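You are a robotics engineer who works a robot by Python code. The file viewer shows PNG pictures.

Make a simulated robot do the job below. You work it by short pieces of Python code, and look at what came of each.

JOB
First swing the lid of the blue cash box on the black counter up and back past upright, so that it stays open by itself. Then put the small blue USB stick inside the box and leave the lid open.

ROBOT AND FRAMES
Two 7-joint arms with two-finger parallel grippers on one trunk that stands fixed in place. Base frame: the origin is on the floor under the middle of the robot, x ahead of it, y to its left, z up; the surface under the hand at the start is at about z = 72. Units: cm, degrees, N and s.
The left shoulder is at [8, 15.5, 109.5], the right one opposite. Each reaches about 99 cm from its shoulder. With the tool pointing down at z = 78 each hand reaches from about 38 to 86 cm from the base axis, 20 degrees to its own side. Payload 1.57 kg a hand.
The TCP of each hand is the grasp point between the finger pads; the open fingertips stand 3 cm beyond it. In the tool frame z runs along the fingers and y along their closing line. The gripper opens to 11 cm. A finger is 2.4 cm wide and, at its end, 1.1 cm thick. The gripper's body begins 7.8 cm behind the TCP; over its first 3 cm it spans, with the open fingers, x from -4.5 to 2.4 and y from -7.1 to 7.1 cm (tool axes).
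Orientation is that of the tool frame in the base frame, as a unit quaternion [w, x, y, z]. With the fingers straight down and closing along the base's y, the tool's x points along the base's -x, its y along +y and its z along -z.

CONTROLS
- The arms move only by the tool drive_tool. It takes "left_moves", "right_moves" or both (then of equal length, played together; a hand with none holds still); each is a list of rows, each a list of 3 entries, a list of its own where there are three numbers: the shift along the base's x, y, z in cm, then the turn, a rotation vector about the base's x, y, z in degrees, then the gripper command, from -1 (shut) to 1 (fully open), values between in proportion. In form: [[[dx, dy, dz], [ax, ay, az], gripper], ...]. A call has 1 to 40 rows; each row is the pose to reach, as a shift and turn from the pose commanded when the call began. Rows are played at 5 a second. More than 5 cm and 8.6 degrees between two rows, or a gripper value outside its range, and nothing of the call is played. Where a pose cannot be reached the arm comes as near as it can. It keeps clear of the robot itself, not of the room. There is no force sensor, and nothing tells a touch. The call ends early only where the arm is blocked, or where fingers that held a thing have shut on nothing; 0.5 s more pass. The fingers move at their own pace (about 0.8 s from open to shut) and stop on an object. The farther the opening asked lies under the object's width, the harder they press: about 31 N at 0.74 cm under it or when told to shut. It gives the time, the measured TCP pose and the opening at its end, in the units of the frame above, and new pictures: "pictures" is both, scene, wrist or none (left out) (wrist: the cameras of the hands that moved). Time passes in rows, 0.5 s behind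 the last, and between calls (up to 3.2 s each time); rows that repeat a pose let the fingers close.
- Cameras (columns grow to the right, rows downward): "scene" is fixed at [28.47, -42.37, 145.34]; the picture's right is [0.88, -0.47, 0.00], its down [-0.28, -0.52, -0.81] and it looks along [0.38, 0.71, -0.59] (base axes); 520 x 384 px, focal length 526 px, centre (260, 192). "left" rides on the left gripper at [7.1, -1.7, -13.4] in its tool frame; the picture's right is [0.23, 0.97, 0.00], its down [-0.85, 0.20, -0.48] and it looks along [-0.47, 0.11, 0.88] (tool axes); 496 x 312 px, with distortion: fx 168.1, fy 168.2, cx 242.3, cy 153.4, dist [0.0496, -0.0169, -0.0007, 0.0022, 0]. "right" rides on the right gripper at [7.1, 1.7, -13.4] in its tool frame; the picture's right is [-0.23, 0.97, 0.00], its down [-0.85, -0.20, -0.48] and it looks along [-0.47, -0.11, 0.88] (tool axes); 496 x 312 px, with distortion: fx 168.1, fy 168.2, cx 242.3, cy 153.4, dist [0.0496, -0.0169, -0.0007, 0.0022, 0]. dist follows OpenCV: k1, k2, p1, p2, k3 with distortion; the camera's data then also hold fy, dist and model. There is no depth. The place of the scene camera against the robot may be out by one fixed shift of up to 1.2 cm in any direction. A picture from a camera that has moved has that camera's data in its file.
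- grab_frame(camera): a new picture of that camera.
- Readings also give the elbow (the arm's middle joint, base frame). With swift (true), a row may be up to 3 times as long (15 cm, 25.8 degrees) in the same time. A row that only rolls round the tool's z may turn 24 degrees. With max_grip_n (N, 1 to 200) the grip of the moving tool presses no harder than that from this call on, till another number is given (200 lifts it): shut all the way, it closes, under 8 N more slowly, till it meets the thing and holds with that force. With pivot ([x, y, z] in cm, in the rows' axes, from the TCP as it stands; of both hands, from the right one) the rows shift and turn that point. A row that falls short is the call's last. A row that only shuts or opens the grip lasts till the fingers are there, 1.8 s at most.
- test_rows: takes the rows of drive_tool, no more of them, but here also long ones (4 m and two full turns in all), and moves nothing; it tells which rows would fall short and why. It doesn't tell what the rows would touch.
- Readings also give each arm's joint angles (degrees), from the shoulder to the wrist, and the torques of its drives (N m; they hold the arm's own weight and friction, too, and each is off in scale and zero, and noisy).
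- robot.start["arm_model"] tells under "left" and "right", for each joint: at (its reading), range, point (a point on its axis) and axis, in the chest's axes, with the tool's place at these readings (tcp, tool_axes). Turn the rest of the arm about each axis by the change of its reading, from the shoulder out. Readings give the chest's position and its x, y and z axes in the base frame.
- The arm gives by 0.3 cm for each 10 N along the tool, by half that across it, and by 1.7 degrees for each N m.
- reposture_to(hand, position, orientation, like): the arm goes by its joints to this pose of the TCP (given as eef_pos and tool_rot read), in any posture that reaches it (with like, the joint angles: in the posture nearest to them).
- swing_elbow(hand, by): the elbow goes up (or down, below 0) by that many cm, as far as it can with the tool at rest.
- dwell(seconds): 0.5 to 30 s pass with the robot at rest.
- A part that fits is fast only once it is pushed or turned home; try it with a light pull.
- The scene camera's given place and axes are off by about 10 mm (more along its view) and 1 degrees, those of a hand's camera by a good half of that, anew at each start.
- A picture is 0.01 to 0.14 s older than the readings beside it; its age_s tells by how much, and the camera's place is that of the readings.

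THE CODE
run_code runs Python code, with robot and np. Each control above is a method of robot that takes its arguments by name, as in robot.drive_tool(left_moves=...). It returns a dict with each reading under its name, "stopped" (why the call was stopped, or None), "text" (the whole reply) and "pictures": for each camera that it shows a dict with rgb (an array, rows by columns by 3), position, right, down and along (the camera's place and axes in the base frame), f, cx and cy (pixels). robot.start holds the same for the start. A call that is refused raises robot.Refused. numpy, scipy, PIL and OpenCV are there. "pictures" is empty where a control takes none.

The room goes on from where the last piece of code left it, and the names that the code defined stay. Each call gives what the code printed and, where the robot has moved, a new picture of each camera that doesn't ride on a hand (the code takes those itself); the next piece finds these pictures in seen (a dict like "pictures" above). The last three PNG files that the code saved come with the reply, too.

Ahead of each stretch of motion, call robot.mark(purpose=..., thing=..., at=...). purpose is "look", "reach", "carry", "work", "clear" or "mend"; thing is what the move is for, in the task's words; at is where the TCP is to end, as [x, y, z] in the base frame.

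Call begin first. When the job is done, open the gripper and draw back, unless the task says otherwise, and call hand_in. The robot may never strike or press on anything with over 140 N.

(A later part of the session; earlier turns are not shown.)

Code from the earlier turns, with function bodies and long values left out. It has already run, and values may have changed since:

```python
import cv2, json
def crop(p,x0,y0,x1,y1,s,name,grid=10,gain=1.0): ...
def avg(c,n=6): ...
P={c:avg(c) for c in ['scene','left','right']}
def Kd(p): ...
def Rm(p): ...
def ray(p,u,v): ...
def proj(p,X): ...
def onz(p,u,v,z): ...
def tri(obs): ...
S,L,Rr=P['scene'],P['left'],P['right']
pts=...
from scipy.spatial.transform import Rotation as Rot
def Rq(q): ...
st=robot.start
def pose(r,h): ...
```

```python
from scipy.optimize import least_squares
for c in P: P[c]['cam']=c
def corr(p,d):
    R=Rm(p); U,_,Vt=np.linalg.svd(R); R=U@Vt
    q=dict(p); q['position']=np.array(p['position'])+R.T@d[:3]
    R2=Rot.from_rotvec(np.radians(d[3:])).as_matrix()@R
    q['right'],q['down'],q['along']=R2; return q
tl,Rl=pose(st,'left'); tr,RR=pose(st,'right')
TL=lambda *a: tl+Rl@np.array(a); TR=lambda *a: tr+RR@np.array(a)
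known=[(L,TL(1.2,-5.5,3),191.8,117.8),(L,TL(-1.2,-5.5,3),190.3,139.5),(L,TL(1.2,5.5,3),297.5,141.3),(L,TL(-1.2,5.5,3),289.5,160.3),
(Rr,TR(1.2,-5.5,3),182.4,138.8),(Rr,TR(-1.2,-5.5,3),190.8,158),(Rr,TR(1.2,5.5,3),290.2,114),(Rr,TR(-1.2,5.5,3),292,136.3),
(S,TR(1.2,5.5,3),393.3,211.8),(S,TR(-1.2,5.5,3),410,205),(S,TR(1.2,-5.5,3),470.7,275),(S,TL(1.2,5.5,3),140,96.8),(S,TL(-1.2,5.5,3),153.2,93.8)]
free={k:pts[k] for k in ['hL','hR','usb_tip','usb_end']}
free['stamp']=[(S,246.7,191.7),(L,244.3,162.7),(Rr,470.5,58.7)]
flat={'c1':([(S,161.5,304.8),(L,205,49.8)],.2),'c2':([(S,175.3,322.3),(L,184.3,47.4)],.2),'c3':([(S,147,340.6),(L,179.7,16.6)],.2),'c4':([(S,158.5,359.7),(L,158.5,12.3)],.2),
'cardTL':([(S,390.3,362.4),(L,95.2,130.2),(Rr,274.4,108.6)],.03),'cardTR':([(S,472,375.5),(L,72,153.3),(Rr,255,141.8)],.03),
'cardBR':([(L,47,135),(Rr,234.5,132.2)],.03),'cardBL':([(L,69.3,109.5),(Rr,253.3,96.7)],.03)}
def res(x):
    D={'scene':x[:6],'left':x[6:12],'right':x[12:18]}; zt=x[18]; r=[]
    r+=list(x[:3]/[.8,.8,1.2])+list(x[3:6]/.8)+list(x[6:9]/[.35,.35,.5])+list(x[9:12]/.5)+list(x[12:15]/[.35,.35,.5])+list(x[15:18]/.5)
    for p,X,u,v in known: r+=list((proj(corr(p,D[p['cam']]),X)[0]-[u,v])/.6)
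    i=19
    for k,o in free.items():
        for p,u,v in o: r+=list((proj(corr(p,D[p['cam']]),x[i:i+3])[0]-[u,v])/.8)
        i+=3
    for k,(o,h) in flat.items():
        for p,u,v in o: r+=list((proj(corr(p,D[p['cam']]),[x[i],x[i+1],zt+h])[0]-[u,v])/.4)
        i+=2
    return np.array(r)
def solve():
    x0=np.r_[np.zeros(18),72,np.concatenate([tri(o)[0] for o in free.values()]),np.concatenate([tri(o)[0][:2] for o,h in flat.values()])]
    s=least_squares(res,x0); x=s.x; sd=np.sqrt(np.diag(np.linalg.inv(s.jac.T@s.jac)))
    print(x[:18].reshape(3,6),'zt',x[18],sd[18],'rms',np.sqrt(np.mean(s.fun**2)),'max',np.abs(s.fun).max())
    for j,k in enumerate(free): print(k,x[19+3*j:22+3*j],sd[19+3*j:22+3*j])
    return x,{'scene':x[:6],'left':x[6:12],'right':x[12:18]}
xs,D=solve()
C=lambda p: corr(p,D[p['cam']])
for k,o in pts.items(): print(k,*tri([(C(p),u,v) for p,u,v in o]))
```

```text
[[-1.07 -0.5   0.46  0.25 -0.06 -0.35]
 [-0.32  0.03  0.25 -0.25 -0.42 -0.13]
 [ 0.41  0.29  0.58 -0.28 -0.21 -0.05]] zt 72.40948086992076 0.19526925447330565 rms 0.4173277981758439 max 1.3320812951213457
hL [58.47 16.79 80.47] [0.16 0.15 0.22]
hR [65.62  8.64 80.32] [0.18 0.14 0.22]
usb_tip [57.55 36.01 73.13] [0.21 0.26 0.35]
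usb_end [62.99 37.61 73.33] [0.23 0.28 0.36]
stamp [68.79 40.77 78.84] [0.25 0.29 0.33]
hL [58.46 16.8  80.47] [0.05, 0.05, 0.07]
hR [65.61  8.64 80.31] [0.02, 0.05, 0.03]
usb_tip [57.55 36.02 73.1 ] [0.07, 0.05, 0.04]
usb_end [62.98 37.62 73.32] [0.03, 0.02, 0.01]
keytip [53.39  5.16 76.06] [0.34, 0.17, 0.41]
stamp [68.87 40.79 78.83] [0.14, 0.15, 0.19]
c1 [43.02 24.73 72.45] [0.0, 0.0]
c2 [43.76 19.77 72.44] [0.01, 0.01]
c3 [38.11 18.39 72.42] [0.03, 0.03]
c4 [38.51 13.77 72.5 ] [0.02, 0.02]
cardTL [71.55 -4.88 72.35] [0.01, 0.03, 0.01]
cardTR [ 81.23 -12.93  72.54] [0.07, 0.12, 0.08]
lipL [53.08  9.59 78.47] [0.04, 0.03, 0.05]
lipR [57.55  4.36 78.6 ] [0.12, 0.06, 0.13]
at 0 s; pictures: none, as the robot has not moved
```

```python
Sc,Lc,Rc=C(S),C(L),C(Rr)
a=onz(Sc,210,325,72.4); b=onz(Sc,338,363.5,72.4); print('bottom',a,b,np.degrees(np.arctan2(*(b-a)[1::-1])))
a=onz(Sc,210,296,80.1); b=onz(Sc,290,319.3,80.1); print('hl',a,b,np.degrees(np.arctan2(*(b-a)[1::-1])))
a=onz(Sc,245,237,80.1); b=onz(Sc,360,266,80.1); print('back',a,b,np.degrees(np.arctan2(*(b-a)[1::-1])))
az=np.radians(41.0); n=np.array([np.cos(az),np.sin(az),0]); l=np.array([-n[1],n[0],0]); Z=np.array([0,0,1.])
c0=np.array([62.04,12.72,0]); B=np.array([n,l,Z])
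tb=lambda X:(np.array(X)-c0)@B.T
fb=lambda *v:c0+np.array(v,float)@B
def onplane(p,u,v,ax,val):
    o,r=ray(p,u,v); o=tb(o); r=B@r; return o+r*(val-o[ax])/r[ax]
print('bottom',onplane(Sc,210,325,2,72.4),onplane(Sc,338,363.5,2,72.4))
print('back top S',onplane(Sc,245,237,2,80),onplane(Sc,360,266,2,80))
print('back top R',onplane(Rc,370,83.5,2,80),onplane(Rc,410,42,2,80))
print('back top L',onplane(Lc,195,132,2,79.5))
print('front top L',onplane(Lc,140,76.5,2,79.5),onplane(Lc,100,102,2,79.5))
print('left bottom L',onplane(Lc,180,80.5,2,72.4),onplane(Lc,200,110,2,72.4))
print('lip L',onplane(Lc,128,79.7,2,78.5),onplane(Lc,108,93.3,2,78.5))
for k in ['lipL','lipR','keytip']: print(k,tb(tri([(C(p),u,v) for p,u,v in pts[k]])[0]))
for f in (-7.8,-8.0,-8.2):
    print(f,'seam',onplane(Sc,291,332.5,0,f),onplane(Sc,340,347,0,f),'lock',onplane(Sc,269.7,335.7,0,f-.2), 'R seam',onplane(Rc,297,62,0,f))
print('key',[onplane(Sc,u,v,1,0) for u,v in [(263.5,346),(263.7,354),(269.5,336)]])
print('edge',[tb(onz(Lc,u,v,72.4)) for u,v in [(129,0),(73,56),(5,126)]],tb(onz(Rc,193.5,153.3,72.4)))
print('wall',[tb(onz(Sc,u,v,72.4)) for u,v in [(130,141),(260,162),(390,184)]])
print('fan',tb(onz(Sc,410,238,74)),tb(onz(Sc,465,245,74)),'stamp',tb([68.8,40.8,78]))
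crop(S,235,305,305,365,18,'a.png',gain=1.6,grid=5)
crop(Rr,295,5,355,65,18,'b.png',gain=1.9,grid=5)
crop(L,95,65,145,105,20,'c.png',gain=1.6,grid=5)
```

```text
bottom [48.89 16.41 72.4 ] [63.92 -0.84 72.4 ] -48.93478149683997
hl [49.16 15.88 80.1 ] [58.24  5.28 80.1 ] -49.41833216975288
back [61.06 26.31 80.1 ] [75.28  9.61 80.1 ] -49.57732606381386
bottom [-7.5  11.41 72.4 ] [ -7.48 -11.47  72.4 ]
back top S [ 8.28 10.95 80.  ] [  8.06 -11.03  80.  ]
back top R [ 8.46 -0.67 80.  ] [ 8.05  9.46 80.  ]
back top L [ 8.42  9.8  79.5 ]
front top L [-8.06  6.7  79.5 ] [-8.19 -5.64 79.5 ]
left bottom L [-3.88 11.73 72.4 ] [ 5.   11.95 72.4 ]
lip L [-8.98  3.28 78.5 ] [-8.94 -3.13 78.5 ]
lipL [-8.82  3.52 78.47]
lipR [-8.88 -3.36 78.6 ]
keytip [-11.49  -0.03  76.06]
-7.8 seam [-7.8  -3.4  77.07] [ -7.8  -11.47  77.03] lock [-8.    0.16 74.97] R seam [-7.8  -6.42 72.62]
-8.0 seam [-8.   -3.46 77.33] [ -8.   -11.5   77.29] lock [-8.2   0.09 75.23] R seam [-8.   -6.56 73.48]
-8.2 seam [-8.2  -3.52 77.59] [ -8.2  -11.53  77.54] lock [-8.4   0.02 75.5 ] R seam [-8.2  -6.7  74.35]
key [array([-11.41,   0.  ,  76.51]), array([-11.32,   0.  ,  74.37]), array([-8.56,  0.  , 75.61])]
edge [array([-21.68,  11.92,  72.4 ]), array([-20.23,  -8.11,  72.4 ]), array([-17.64, -41.75,  72.4 ])] [-17.37 -48.53  72.4 ]
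wall [array([42.42, 58.46, 72.4 ]), array([44.71, 21.55, 72.4 ]), array([ 46.31, -11.17,  72.4 ])]
fan [ 26.05 -18.3   74.  ] [ 27.69 -28.99  74.  ] stamp [23.52 16.76 78.  ]
at 0 s; pictures: a.png, b.png, c.png
```

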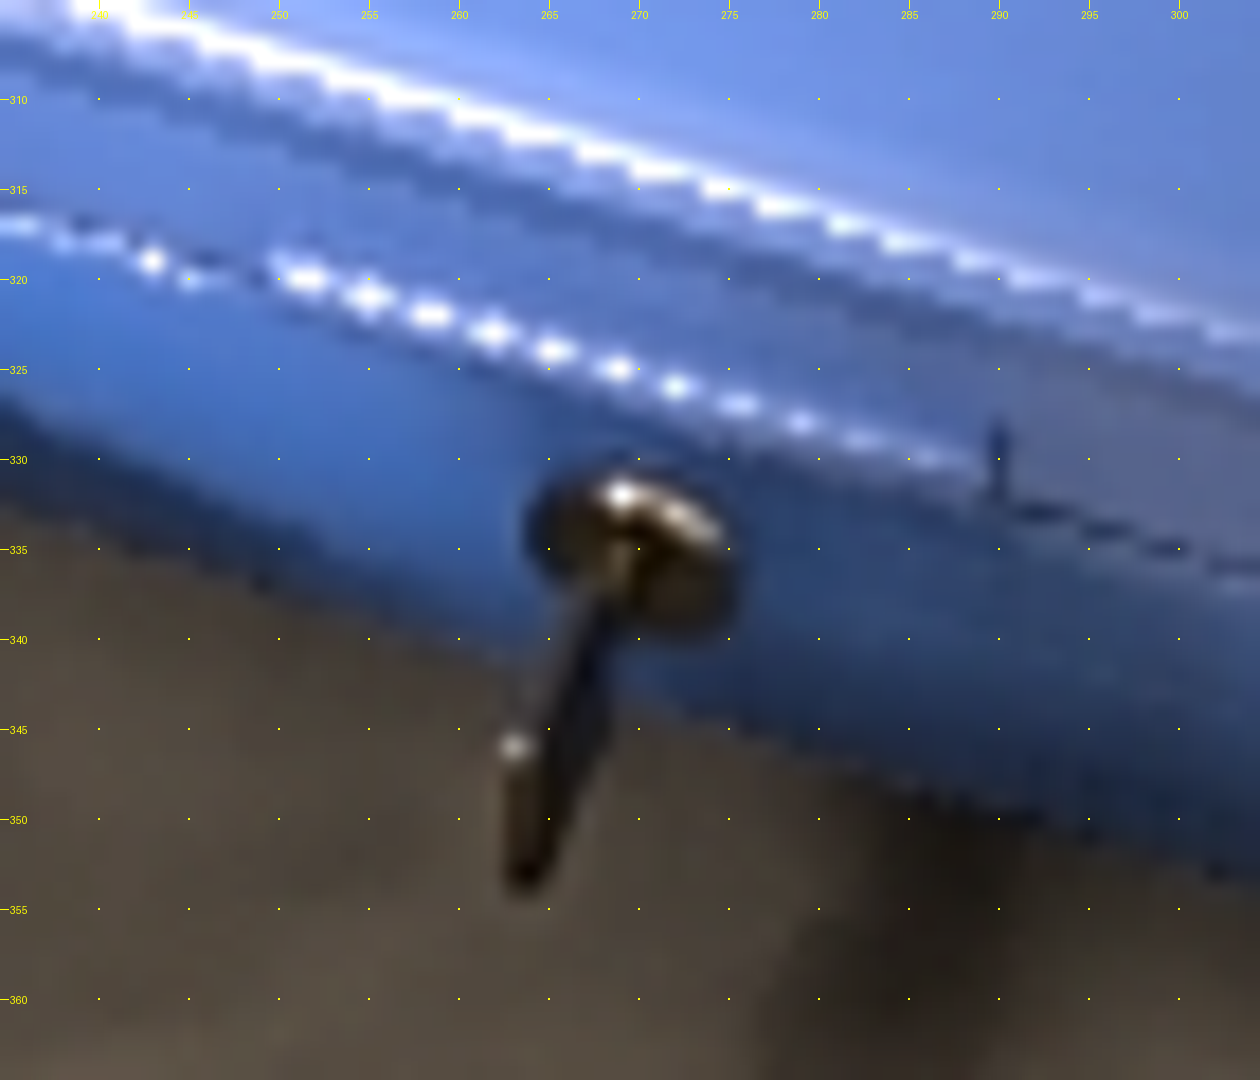

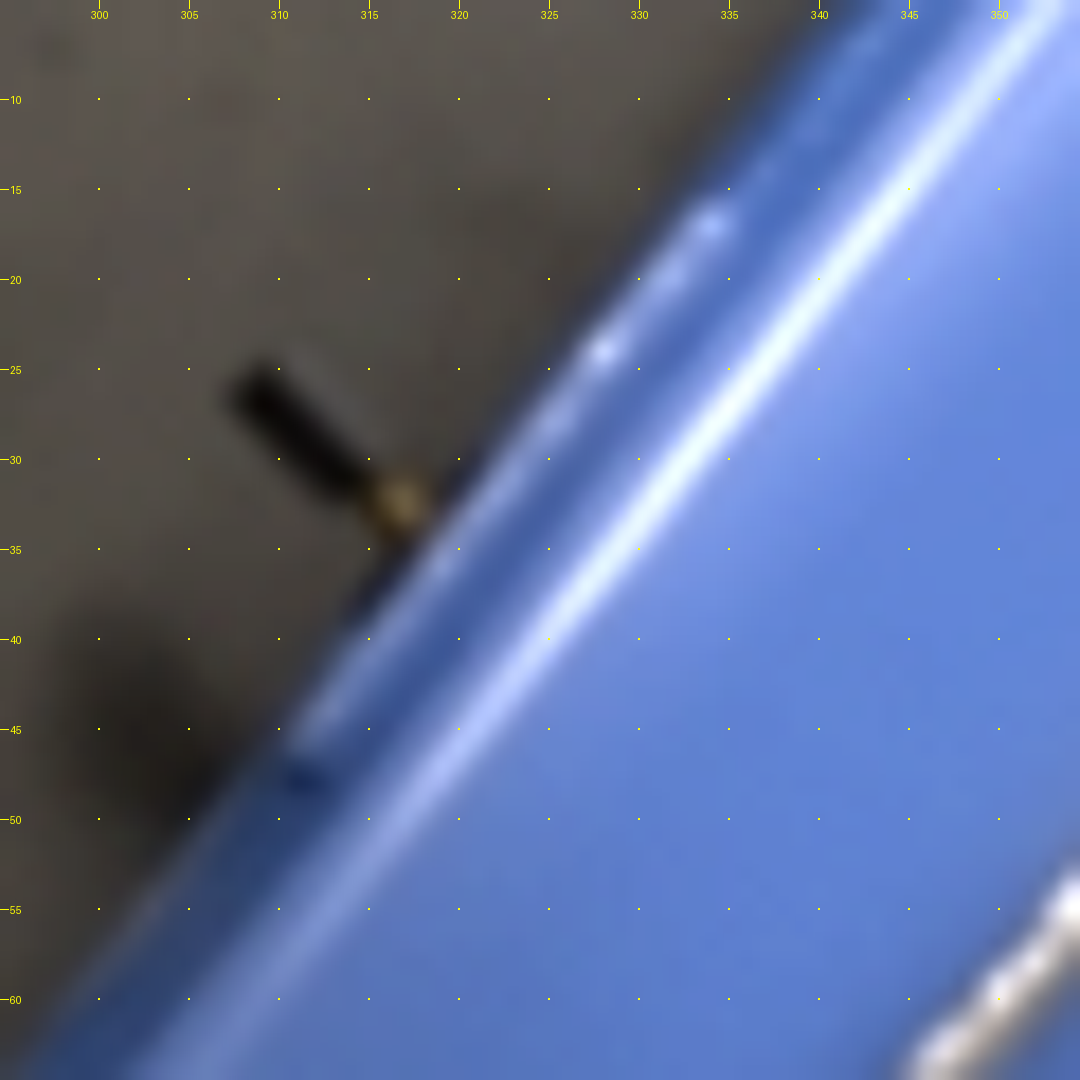

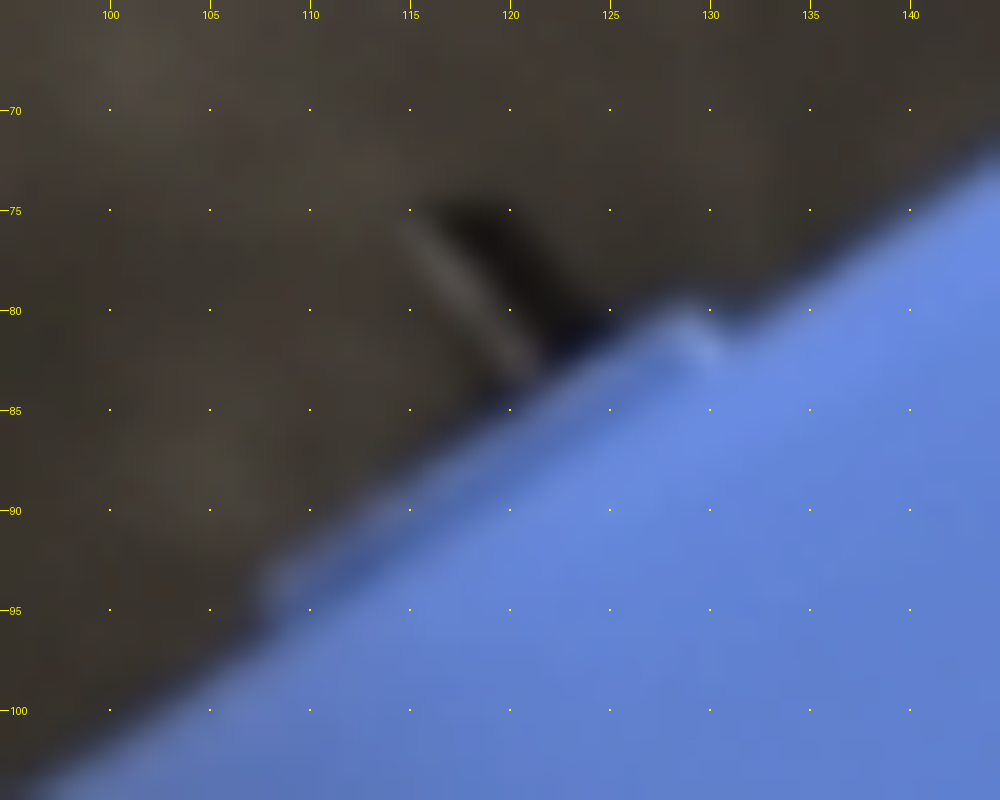

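```python
az=np.radians(40.7); n=np.array([np.cos(az),np.sin(az),0]); l=np.array([-n[1],n[0],0]); B=np.array([n,l,Z])
def Rtool(th):
    t=np.radians(th); z=np.cos(t)*n-np.sin(t)*Z; y=np.sin(t)*n+np.cos(t)*Z; return np.array([np.cross(y,z),y,z]).T
g=lambda w: float(np.clip(w/5.5-1,-1,1))
def rows(p0,R0,seq):
    return [[(np.array(p)-p0).tolist(),np.degrees(Rot.from_matrix(R@R0.T).as_rotvec()).tolist(),g(w)] for p,R,w in seq]
def slerp(R0,R1,s): return Rot.from_rotvec(Rot.from_matrix(R1@R0.T).as_rotvec()*s).as_matrix()@R0
H=np.array([8.2,77.4])
def lidpt(q,a,H=H):
    a=np.radians(a); d=np.array(q)-H; return H+np.array([np.cos(a)*d[0]+np.sin(a)*d[1],-np.sin(a)*d[0]+np.cos(a)*d[1]])
def tcp(tip,ll,th): return fb(tip[0],ll,tip[1])-3*Rtool(th)[:,2]
for h in ['left','right']:
    p0,R0=pose(st,h)
    seq=[(tcp([-12.5,79.2],2,12),Rtool(12),2.5),(tcp([-8.25,78.3],2,12),Rtool(12),2.5)]
    r=robot.test_rows(**{h+'_moves':rows(p0,R0,seq)}); print(h,r['text'])
    for a in range(10,101,10):
        th=12+a*.88; seq.append((tcp(lidpt([-8.25,78.3],a),2,th),Rtool(th),0))
    r=robot.test_rows(**{h+'_moves':rows(p0,R0,seq)}); print(h,r['text'])
```

```text
left left hand would fall short: row 1 (row 1: the arm would meet the robot's body; short by 3.4 cm and 7.0 degrees; another posture of the arm reaches the last pose)
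left left hand would fall short: row 1 (row 1: the arm would meet the robot's body; short by 3.4 cm and 7.0 degrees; another posture of the arm reaches the last pose)
right every row is in reach
right right hand would fall short: row 12 (row 12: the arm is stretched; short by 1.6 cm and 4.0 degrees; no clear posture reaches the last pose from here; it does with the tool turned by [20.0, -23.0, 0.0] degrees about the base axes)
at 0 s; pictures: scene
```

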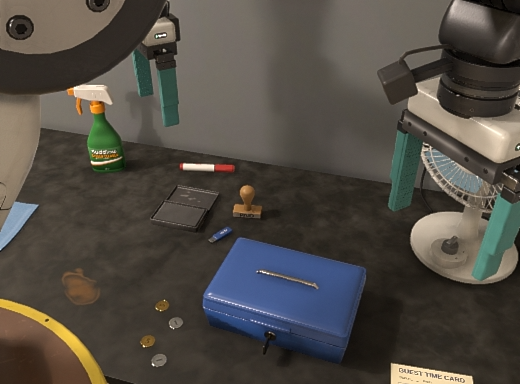

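```python
p0,R0=pose(st,'right')
sh=np.array([8.06,-15.46,109.5])
for ll in (2,-2):
  for a in (80,90,100,110,120):
    print(ll,a,[ (th,round(float(np.linalg.norm(tcp(lidpt([-8.25,78.3],a),ll,th)-24.3*Rtool(th)[:,2]-sh)),1)) for th in (65,70,75,80,85,90,100)])
for th in (75,80,85):
    seq=[(tcp([-12.5,79.2],-2,12),Rtool(12),2.5),(tcp([-8.25,78.3],-2,12),Rtool(12),2.5)]
    for a in range(10,111,10):
        t=min(th,12+a*.8); seq.append((tcp(lidpt([-8.25,78.3],a),-2,t),Rtool(t),0))
    seq.append((seq[-1][0]+5*Z,seq[-1][1],5))
    print(th,robot.test_rows(right_moves=rows(p0,R0,seq))['text'])
```

```text
2 80 [(65, 56.0), (70, 58.3), (75, 60.6), (80, 62.9), (85, 65.3), (90, 67.6), (100, 72.1)]
2 90 [(65, 58.8), (70, 61.1), (75, 63.4), (80, 65.7), (85, 68.1), (90, 70.4), (100, 74.9)]
2 100 [(65, 61.5), (70, 63.8), (75, 66.1), (80, 68.4), (85, 70.8), (90, 73.1), (100, 77.7)]
2 110 [(65, 64.0), (70, 66.3), (75, 68.6), (80, 70.9), (85, 73.3), (90, 75.6), (100, 80.2)]
2 120 [(65, 66.3), (70, 68.6), (75, 70.9), (80, 73.2), (85, 75.6), (90, 77.9), (100, 82.6)]
-2 80 [(65, 57.0), (70, 59.2), (75, 61.5), (80, 63.8), (85, 66.1), (90, 68.4), (100, 72.9)]
-2 90 [(65, 59.7), (70, 62.0), (75, 64.2), (80, 66.6), (85, 68.9), (90, 71.2), (100, 75.7)]
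-2 100 [(65, 62.4), (70, 64.6), (75, 66.9), (80, 69.2), (85, 71.5), (90, 73.8), (100, 78.4)]
-2 110 [(65, 64.9), (70, 67.1), (75, 69.4), (80, 71.7), (85, 74.0), (90, 76.4), (100, 80.9)]
-2 120 [(65, 67.2), (70, 69.4), (75, 71.7), (80, 74.0), (85, 76.3), (90, 78.6), (100, 83.2)]
75 every row is in reach
80 every row is in reach
85 right hand would fall short: row 14 (row 14: the arm is stretched; short by 1.3 cm and 0.0 degrees; no clear posture reaches the last pose from here; it does with the tool turned by [10.0, -11.0, 0.0] degrees about the base axes)
at 0 s; pictures: scene
```

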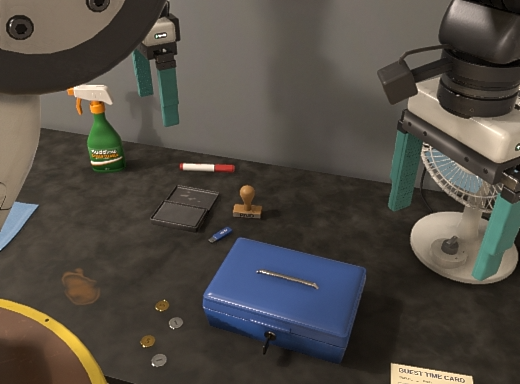

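```python
cmd={h:[*pose(st,h),11.0] for h in ['left','right']}
def ease(N,ramp=.3):
    t=(np.arange(N)+.5)/N; v=np.minimum(1,np.minimum(t,1-t)/ramp); s=np.cumsum(v); return s/s[-1]
def line(a,b,N):
    return [(a[0]+(b[0]-a[0])*s,slerp(a[1],b[1],s),a[2]+(b[2]-a[2])*s) for s in ease(N)]
def go(test=False,pictures='none',**kw):
    hs={h:kw.pop(h) for h in ['left','right'] if h in kw}
    mv={h+'_moves':rows(cmd[h][0],cmd[h][1],s) for h,s in hs.items()}
    t=robot.test_rows(**mv)['text']
    if test or 'every row' not in t: print('TEST',t); return None
    r=robot.drive_tool(**mv,**kw)
    for h,s in hs.items():
        cmd[h]=list(s[-1]); p,R=pose(r,h)
        print(h,'pos',p,'err',p-cmd[h][0],'roterr',np.degrees(Rot.from_matrix(R@cmd[h][1].T).as_rotvec()),'w',r[h+'_grip_width'],'\n q',r[h+'_joint angles'],'tq',r[h+'_joint torques'],'elbow',r[h+'_elbow'])
    print('stopped',r['stopped'],'t',r['clock']); return r
def shot(c,n=4):
    p=avg(c,n); p['cam']=c; return p
pre=(tcp([-12.5,79.05],2,10),Rtool(10),2.2)
robot.mark(purpose='reach',thing='lid of the blue cash box',at=tcp([-8.25,78.3],2,10).tolist())
r1=go(right=line(cmd['right'],pre,18))
R1,L1,S1=shot('right'),shot('left'),shot('scene')
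crop(R1,0,0,496,312,3,'a.png',grid=0,gain=1.3)
crop(R1,170,70,310,190,9,'b.png',gain=1.5)
crop(L1,60,20,200,120,8,'c.png',gain=1.4)
```

```text
right pos [48.9   4.02 79.7 ] err [-0.12 -0.14  0.13] roterr [0.02 0.23 0.12] w 2.13 
 q [78.7, 117.9, 47.1, 137.4, -25.9, -34.1, -25.2] tq [-1.14, -9.7, 6.58, 7.19, -0.79, 0.66, -0.05] elbow [17.46, -44.3, 83.83]
stopped None t 5.1
at 5 s; pictures: scene, a.png, b.png, c.png
```

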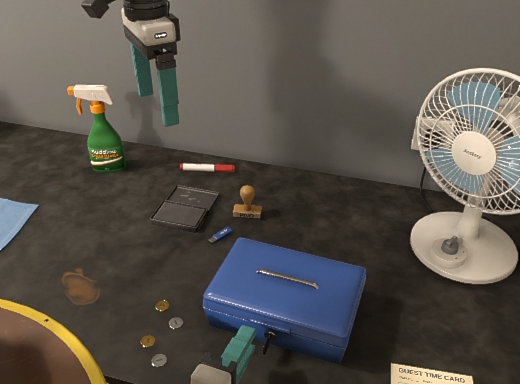

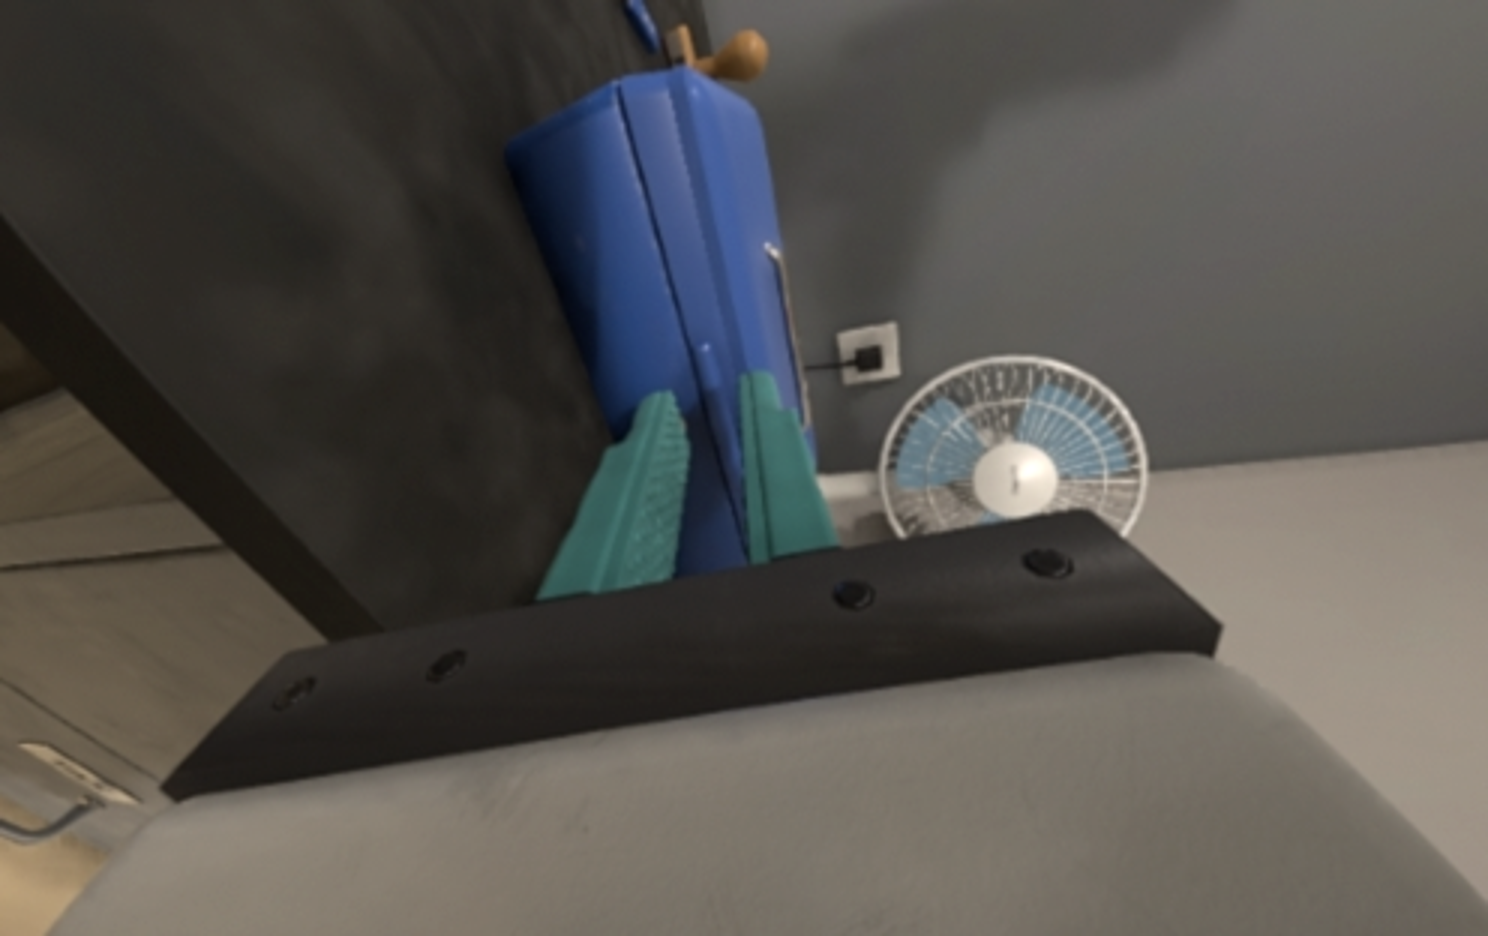

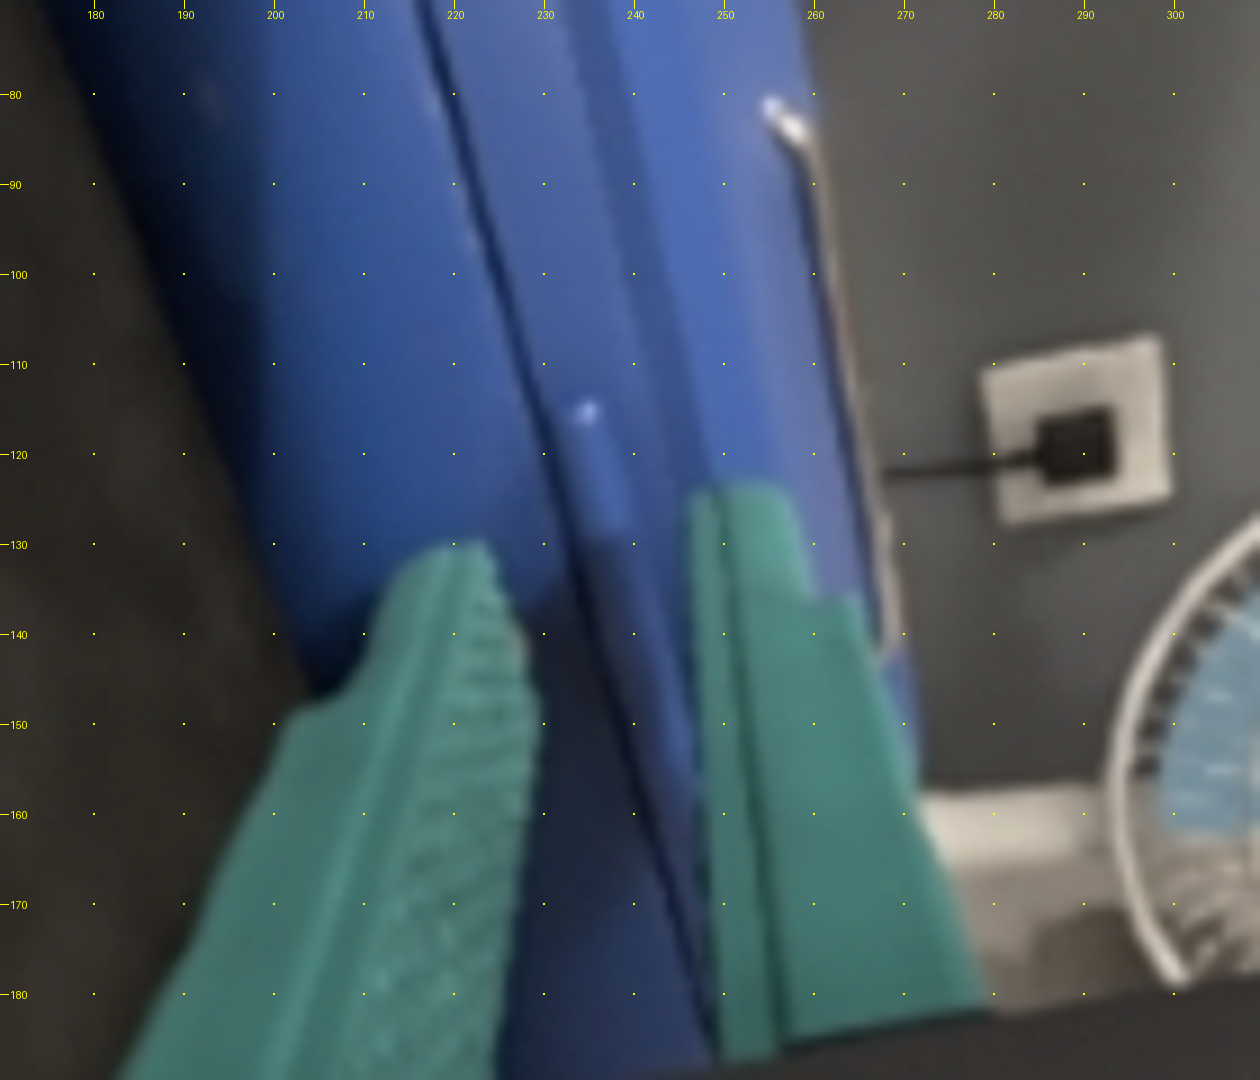

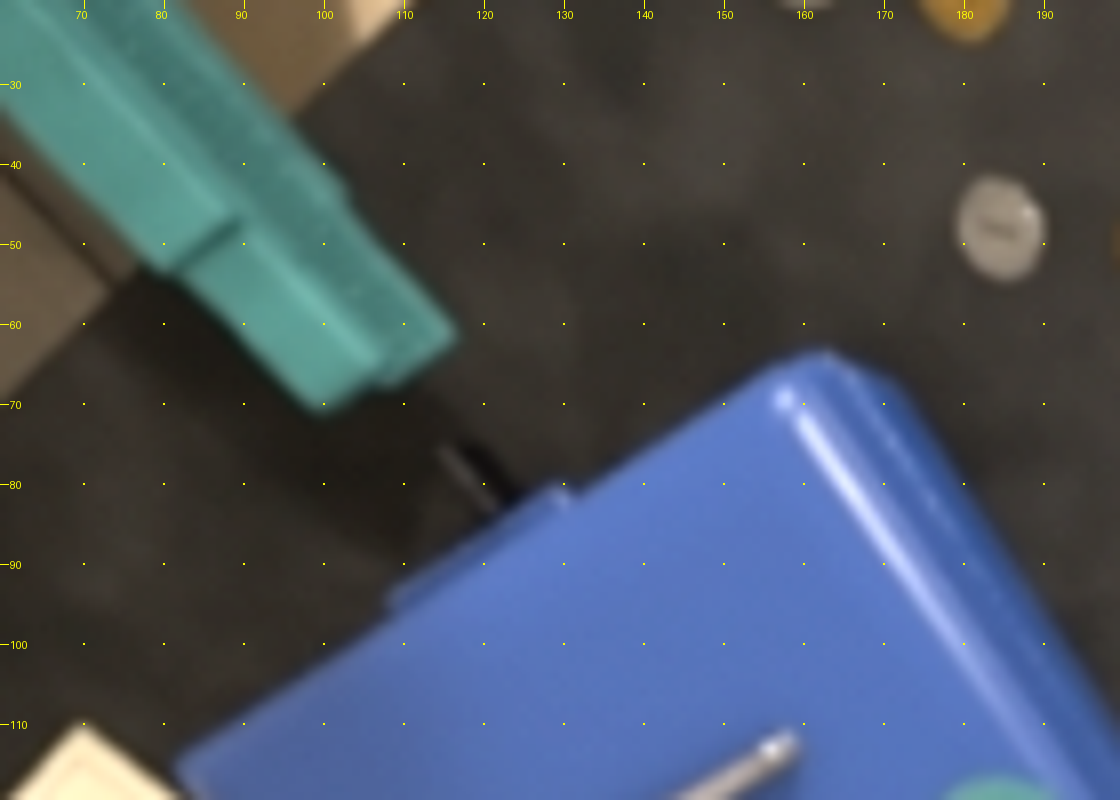

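```python
t1,Rt1=pose(r1,'right'); w=r1['right_grip_width']
for y in (-w/2,w/2,w/2+1.1):
    for x in (1.2,-1.2):
        X=t1+Rt1@np.array([x,y,3]); print(x,round(y,2),tb(X),proj(C(R1),X),proj(C(L1),X),proj(C(S1),X))
print('stamp',proj(C(R1),[68.79,40.77,78.84]),'hL',proj(C(R1),[58.47,16.79,80.47]))
def lineX(obs):
    # line parallel to l: intersect in (n,z)
    A=[];b=[]
    for p,u,v in obs:
        o,r=ray(C(p),u,v); o=tb(o); r=B@r; m=np.array([-r[2],r[0]]); m/=np.linalg.norm(m); A.append(m); b.append(m@o[[0,2]])
    x=np.linalg.lstsq(np.array(A),np.array(b),rcond=None)[0]; return x,np.array(A)@x-b
print('seam',lineX([(R1,227,110),(S,245,319)]))
print('lip hl',lineX([(R1,234.7,115.2),(S,251.5,320),(Rr,334,17),(L,128.7,81.2)]))
print('bottom',lineX([(R1,187,100),(S,240,334)]))
crop(S1,185,300,305,384,10,'a.png',gain=1.5)
crop(R1,160,0,290,100,9,'b.png',gain=1.5)
crop(R1,215,100,265,165,18,'c.png',gain=2.2,grid=5)
```

```text
1.2 -1.06 [-12.87   3.18  78.13] [[224.91 128.29]] [[115.77  62.8 ]] [[240.81 340.67]]
-1.2 -1.06 [-12.87   0.78  78.12] [[231.07 149.22]] [[107.97  68.31]] [[255.11 345.11]]
1.2 1.06 [-12.5    3.18  80.22] [[245.77 123.63]] [[110.76  64.66]] [[241.42 330.13]]
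-1.2 1.06 [-12.49   0.78  80.22] [[250.67 145.14]] [[102.67  70.39]] [[255.9  334.53]]
1.2 2.17 [-12.3    3.18  81.31] [[256.8  121.16]] [[107.99  65.68]] [[241.74 324.58]]
-1.2 2.17 [-12.3    0.78  81.3 ] [[261.02 142.99]] [[99.74 71.54]] [[256.31 328.97]]
stamp [[251.14  16.79]] hL [[256.72  80.89]]
seam (array([-7.91, 77.2 ]), array([0., 0.]))
lip hl (array([-8.7 , 78.29]), array([ 0.06, -0.09,  0.02,  0.03]))
bottom (array([-7.33, 72.14]), array([0., 0.]))
at 5 s; pictures: a.png, b.png, c.png
```

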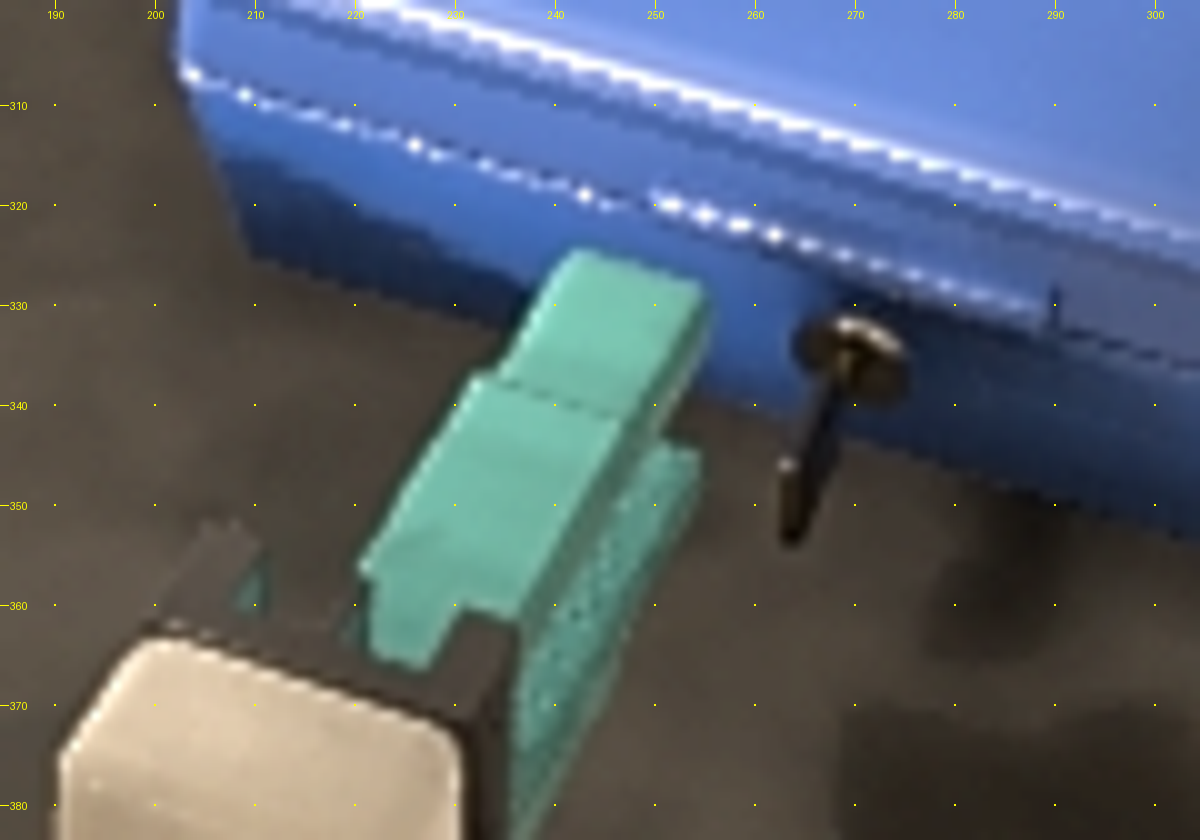

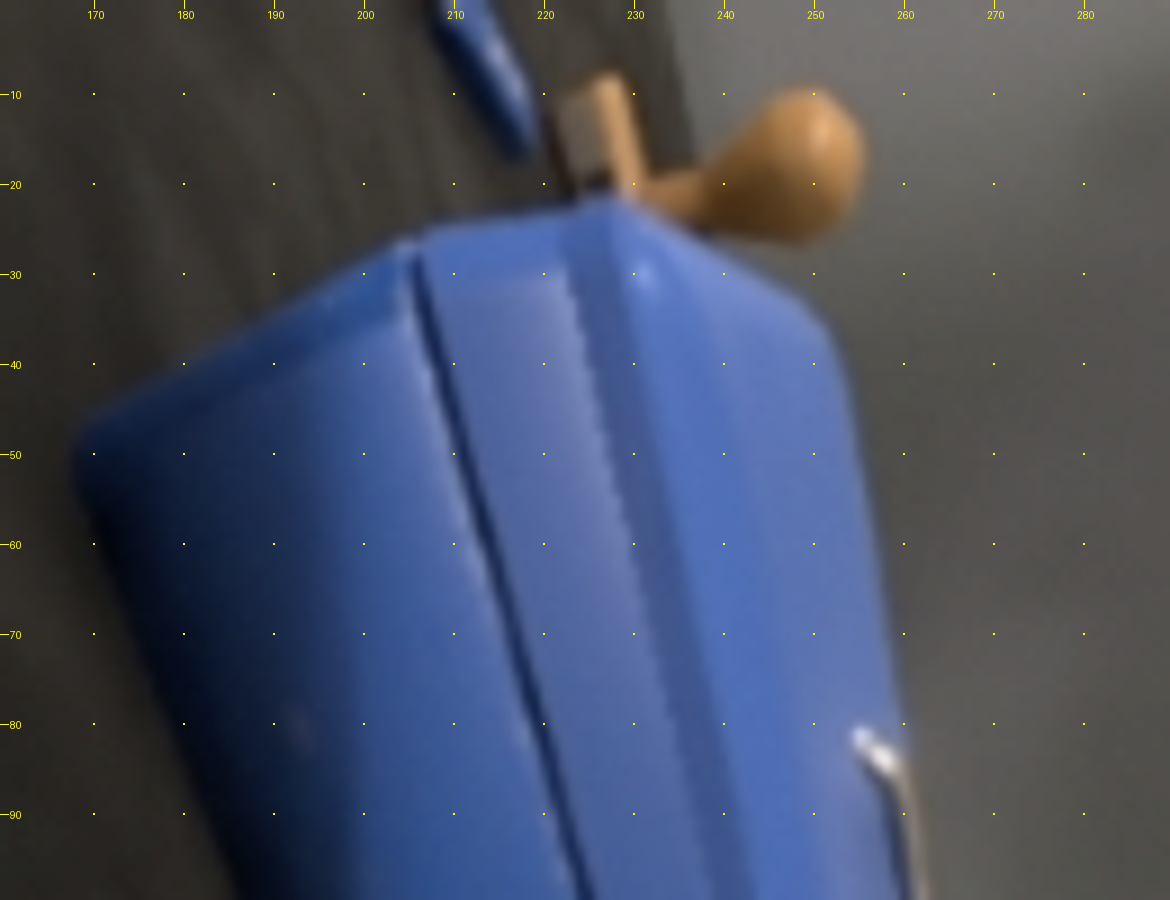

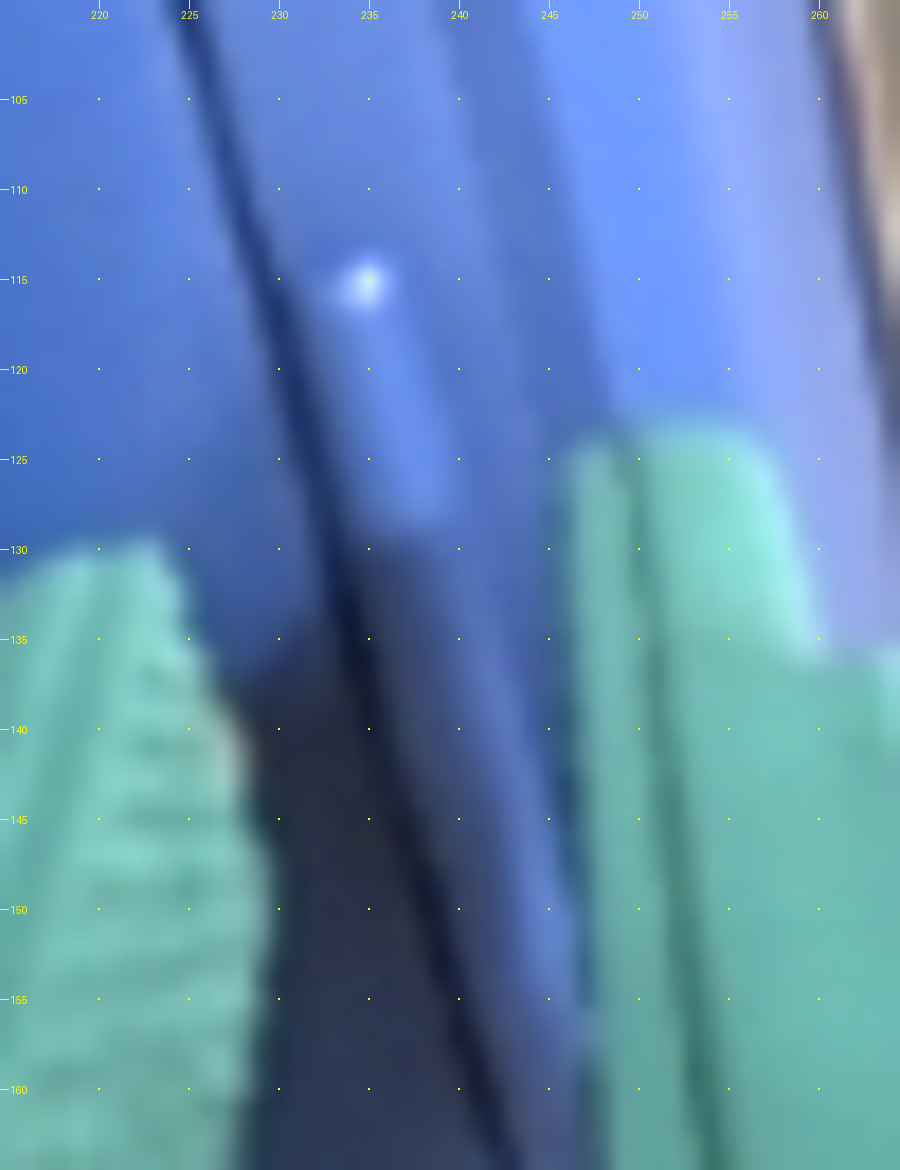

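```python
T1=lambda *a: t1+Rt1@np.array(a)
known+=[(R1,T1(1.2,0,3),234.9,126.7),(L1,T1(1.2,-1.15,3),116.0,62.8),(L1,T1(-1.2,2.2,3),99.6,72),(S1,T1(0,2.2,3),248.7,325.9),(S1,T1(-1.2,-1.15,3),255,344.8)]
free['stamp'].append((R1,248.3,17.8)); free['hL']=free['hL']+[(R1,255.3,81.2)]
xs,D=solve()
print('seam',lineX([(R1,227.7,110),(S,245,319)]),lineX([(R1,241.5,160),(S,300,335)]))
print('lid face top',lineX([(R1,238.7,100),(S,250,312.6)]),lineX([(R1,244,100),(S,250,310.2)]))
print('lip hl',lineX([(R1,234.9,115.2),(S,251.5,320),(Rr,334,17),(L,128.7,81.2)]))
print('lip front',lineX([(R1,234,116),(L,120,85)]),'lid silh',lineX([(R1,244,100),(L,140,75.8)]))
print('lip bottom',lineX([(R1,231.3,118),(S,255,323.3)]))
print('lip root',lineX([(R1,238.3,120),(S,290.2,327.7)]))
print('bottom',lineX([(R1,187,100),(S,240,334)]))
print('back',lineX([(R1,258.3,75),(S,300,251),(Rr,370,83.5)]),lineX([(R1,258.3,75),(L,195,132)]))
print('handle',tb(xs[19:22]),tb(xs[22:25]))
for zz in (79.3,79.8): print(onplane(C(S),300,251,2,zz),onplane(C(Rr),370,83.5,2,zz),onplane(C(L),195,132,2,zz))
```

```text
[[-1.27 -0.65  0.3   0.39 -0.2  -0.36]
 [-0.32  0.03  0.23 -0.24 -0.43 -0.19]
 [ 0.49  0.27  0.58 -0.27 -0.01 -0.13]] zt 72.26740613221276 0.10068790353156708 rms 0.4548548246731506 max 1.5833615010528364
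hL [58.51 16.8  80.27] [0.11 0.1  0.11]
hR [65.65  8.59 80.21] [0.13 0.12 0.19]
usb_tip [57.64 36.06 72.87] [0.16 0.24 0.3 ]
usb_end [63.11 37.66 73.05] [0.18 0.26 0.31]
stamp [69.07 41.1  78.26] [0.17 0.2  0.18]
seam (array([-8.18, 77.39]), array([0., 0.])) (array([-8.1 , 77.36]), array([-0., -0.]))
lid face top (array([-7.87, 78.95]), array([0., 0.])) (array([-7.91, 79.59]), array([-0., -0.]))
lip hl (array([-8.73, 78.29]), array([ 0.02, -0.02, -0.01,  0.02]))
lip front (array([-9.06, 78.24]), array([0., 0.])) lid silh (array([-8.18, 79.65]), array([-0.,  0.]))
lip bottom (array([-8.71, 77.74]), array([ 0., -0.]))
lip root (array([-8.03, 78.35]), array([0., 0.]))
bottom (array([-7.57, 72.28]), array([-0., -0.]))
back (array([ 8.36, 79.87]), array([-0.05,  0.15, -0.11])) (array([ 8.28, 79.92]), array([-0., -0.]))
handle [-0.01  5.4  80.27] [ 0.04 -5.49 80.21]
[ 8.75  0.2  79.3 ] [ 8.85 -0.54 79.3 ] [ 8.41  9.77 79.3 ]
[ 8.22  0.06 79.8 ] [ 8.54 -0.69 79.8 ] [ 8.31  9.99 79.8 ]
at 5 s; pictures: none, as the robot has not moved
```

```python
tip0=np.array([-8.22,77.98])
gr=(tcp(tip0,2,9),Rtool(9),1.7)
r2=go(right=line(cmd['right'],gr,6))
R2,L2,S2=shot('right'),shot('left'),shot('scene')
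t2,Rt2=pose(r2,'right'); print('tip',tb(t2+3*Rt2[:,2]))
crop(S2,205,285,325,384,10,'a.png',gain=1.5)
crop(R2,170,70,310,190,9,'b.png',gain=1.7)
crop(L2,70,40,170,120,10,'c.png',gain=1.4)
```

```text
right pos [52.21  6.85 78.45] err [-0.05 -0.09  0.  ] roterr [-0.1   0.21  0.13] w 1.9 
 q [67.4, 116.3, 49.1, 130.9, -33.6, -37.6, -12.2] tq [-1.95, -10.77, 8.28, 6.66, -0.9, 0.29, -0.01] elbow [23.91, -42.17, 85.36]
stopped None t 6.7
tip [-8.32  1.97 77.97]
at 7 s; pictures: scene, a.png, b.png, c.png
```

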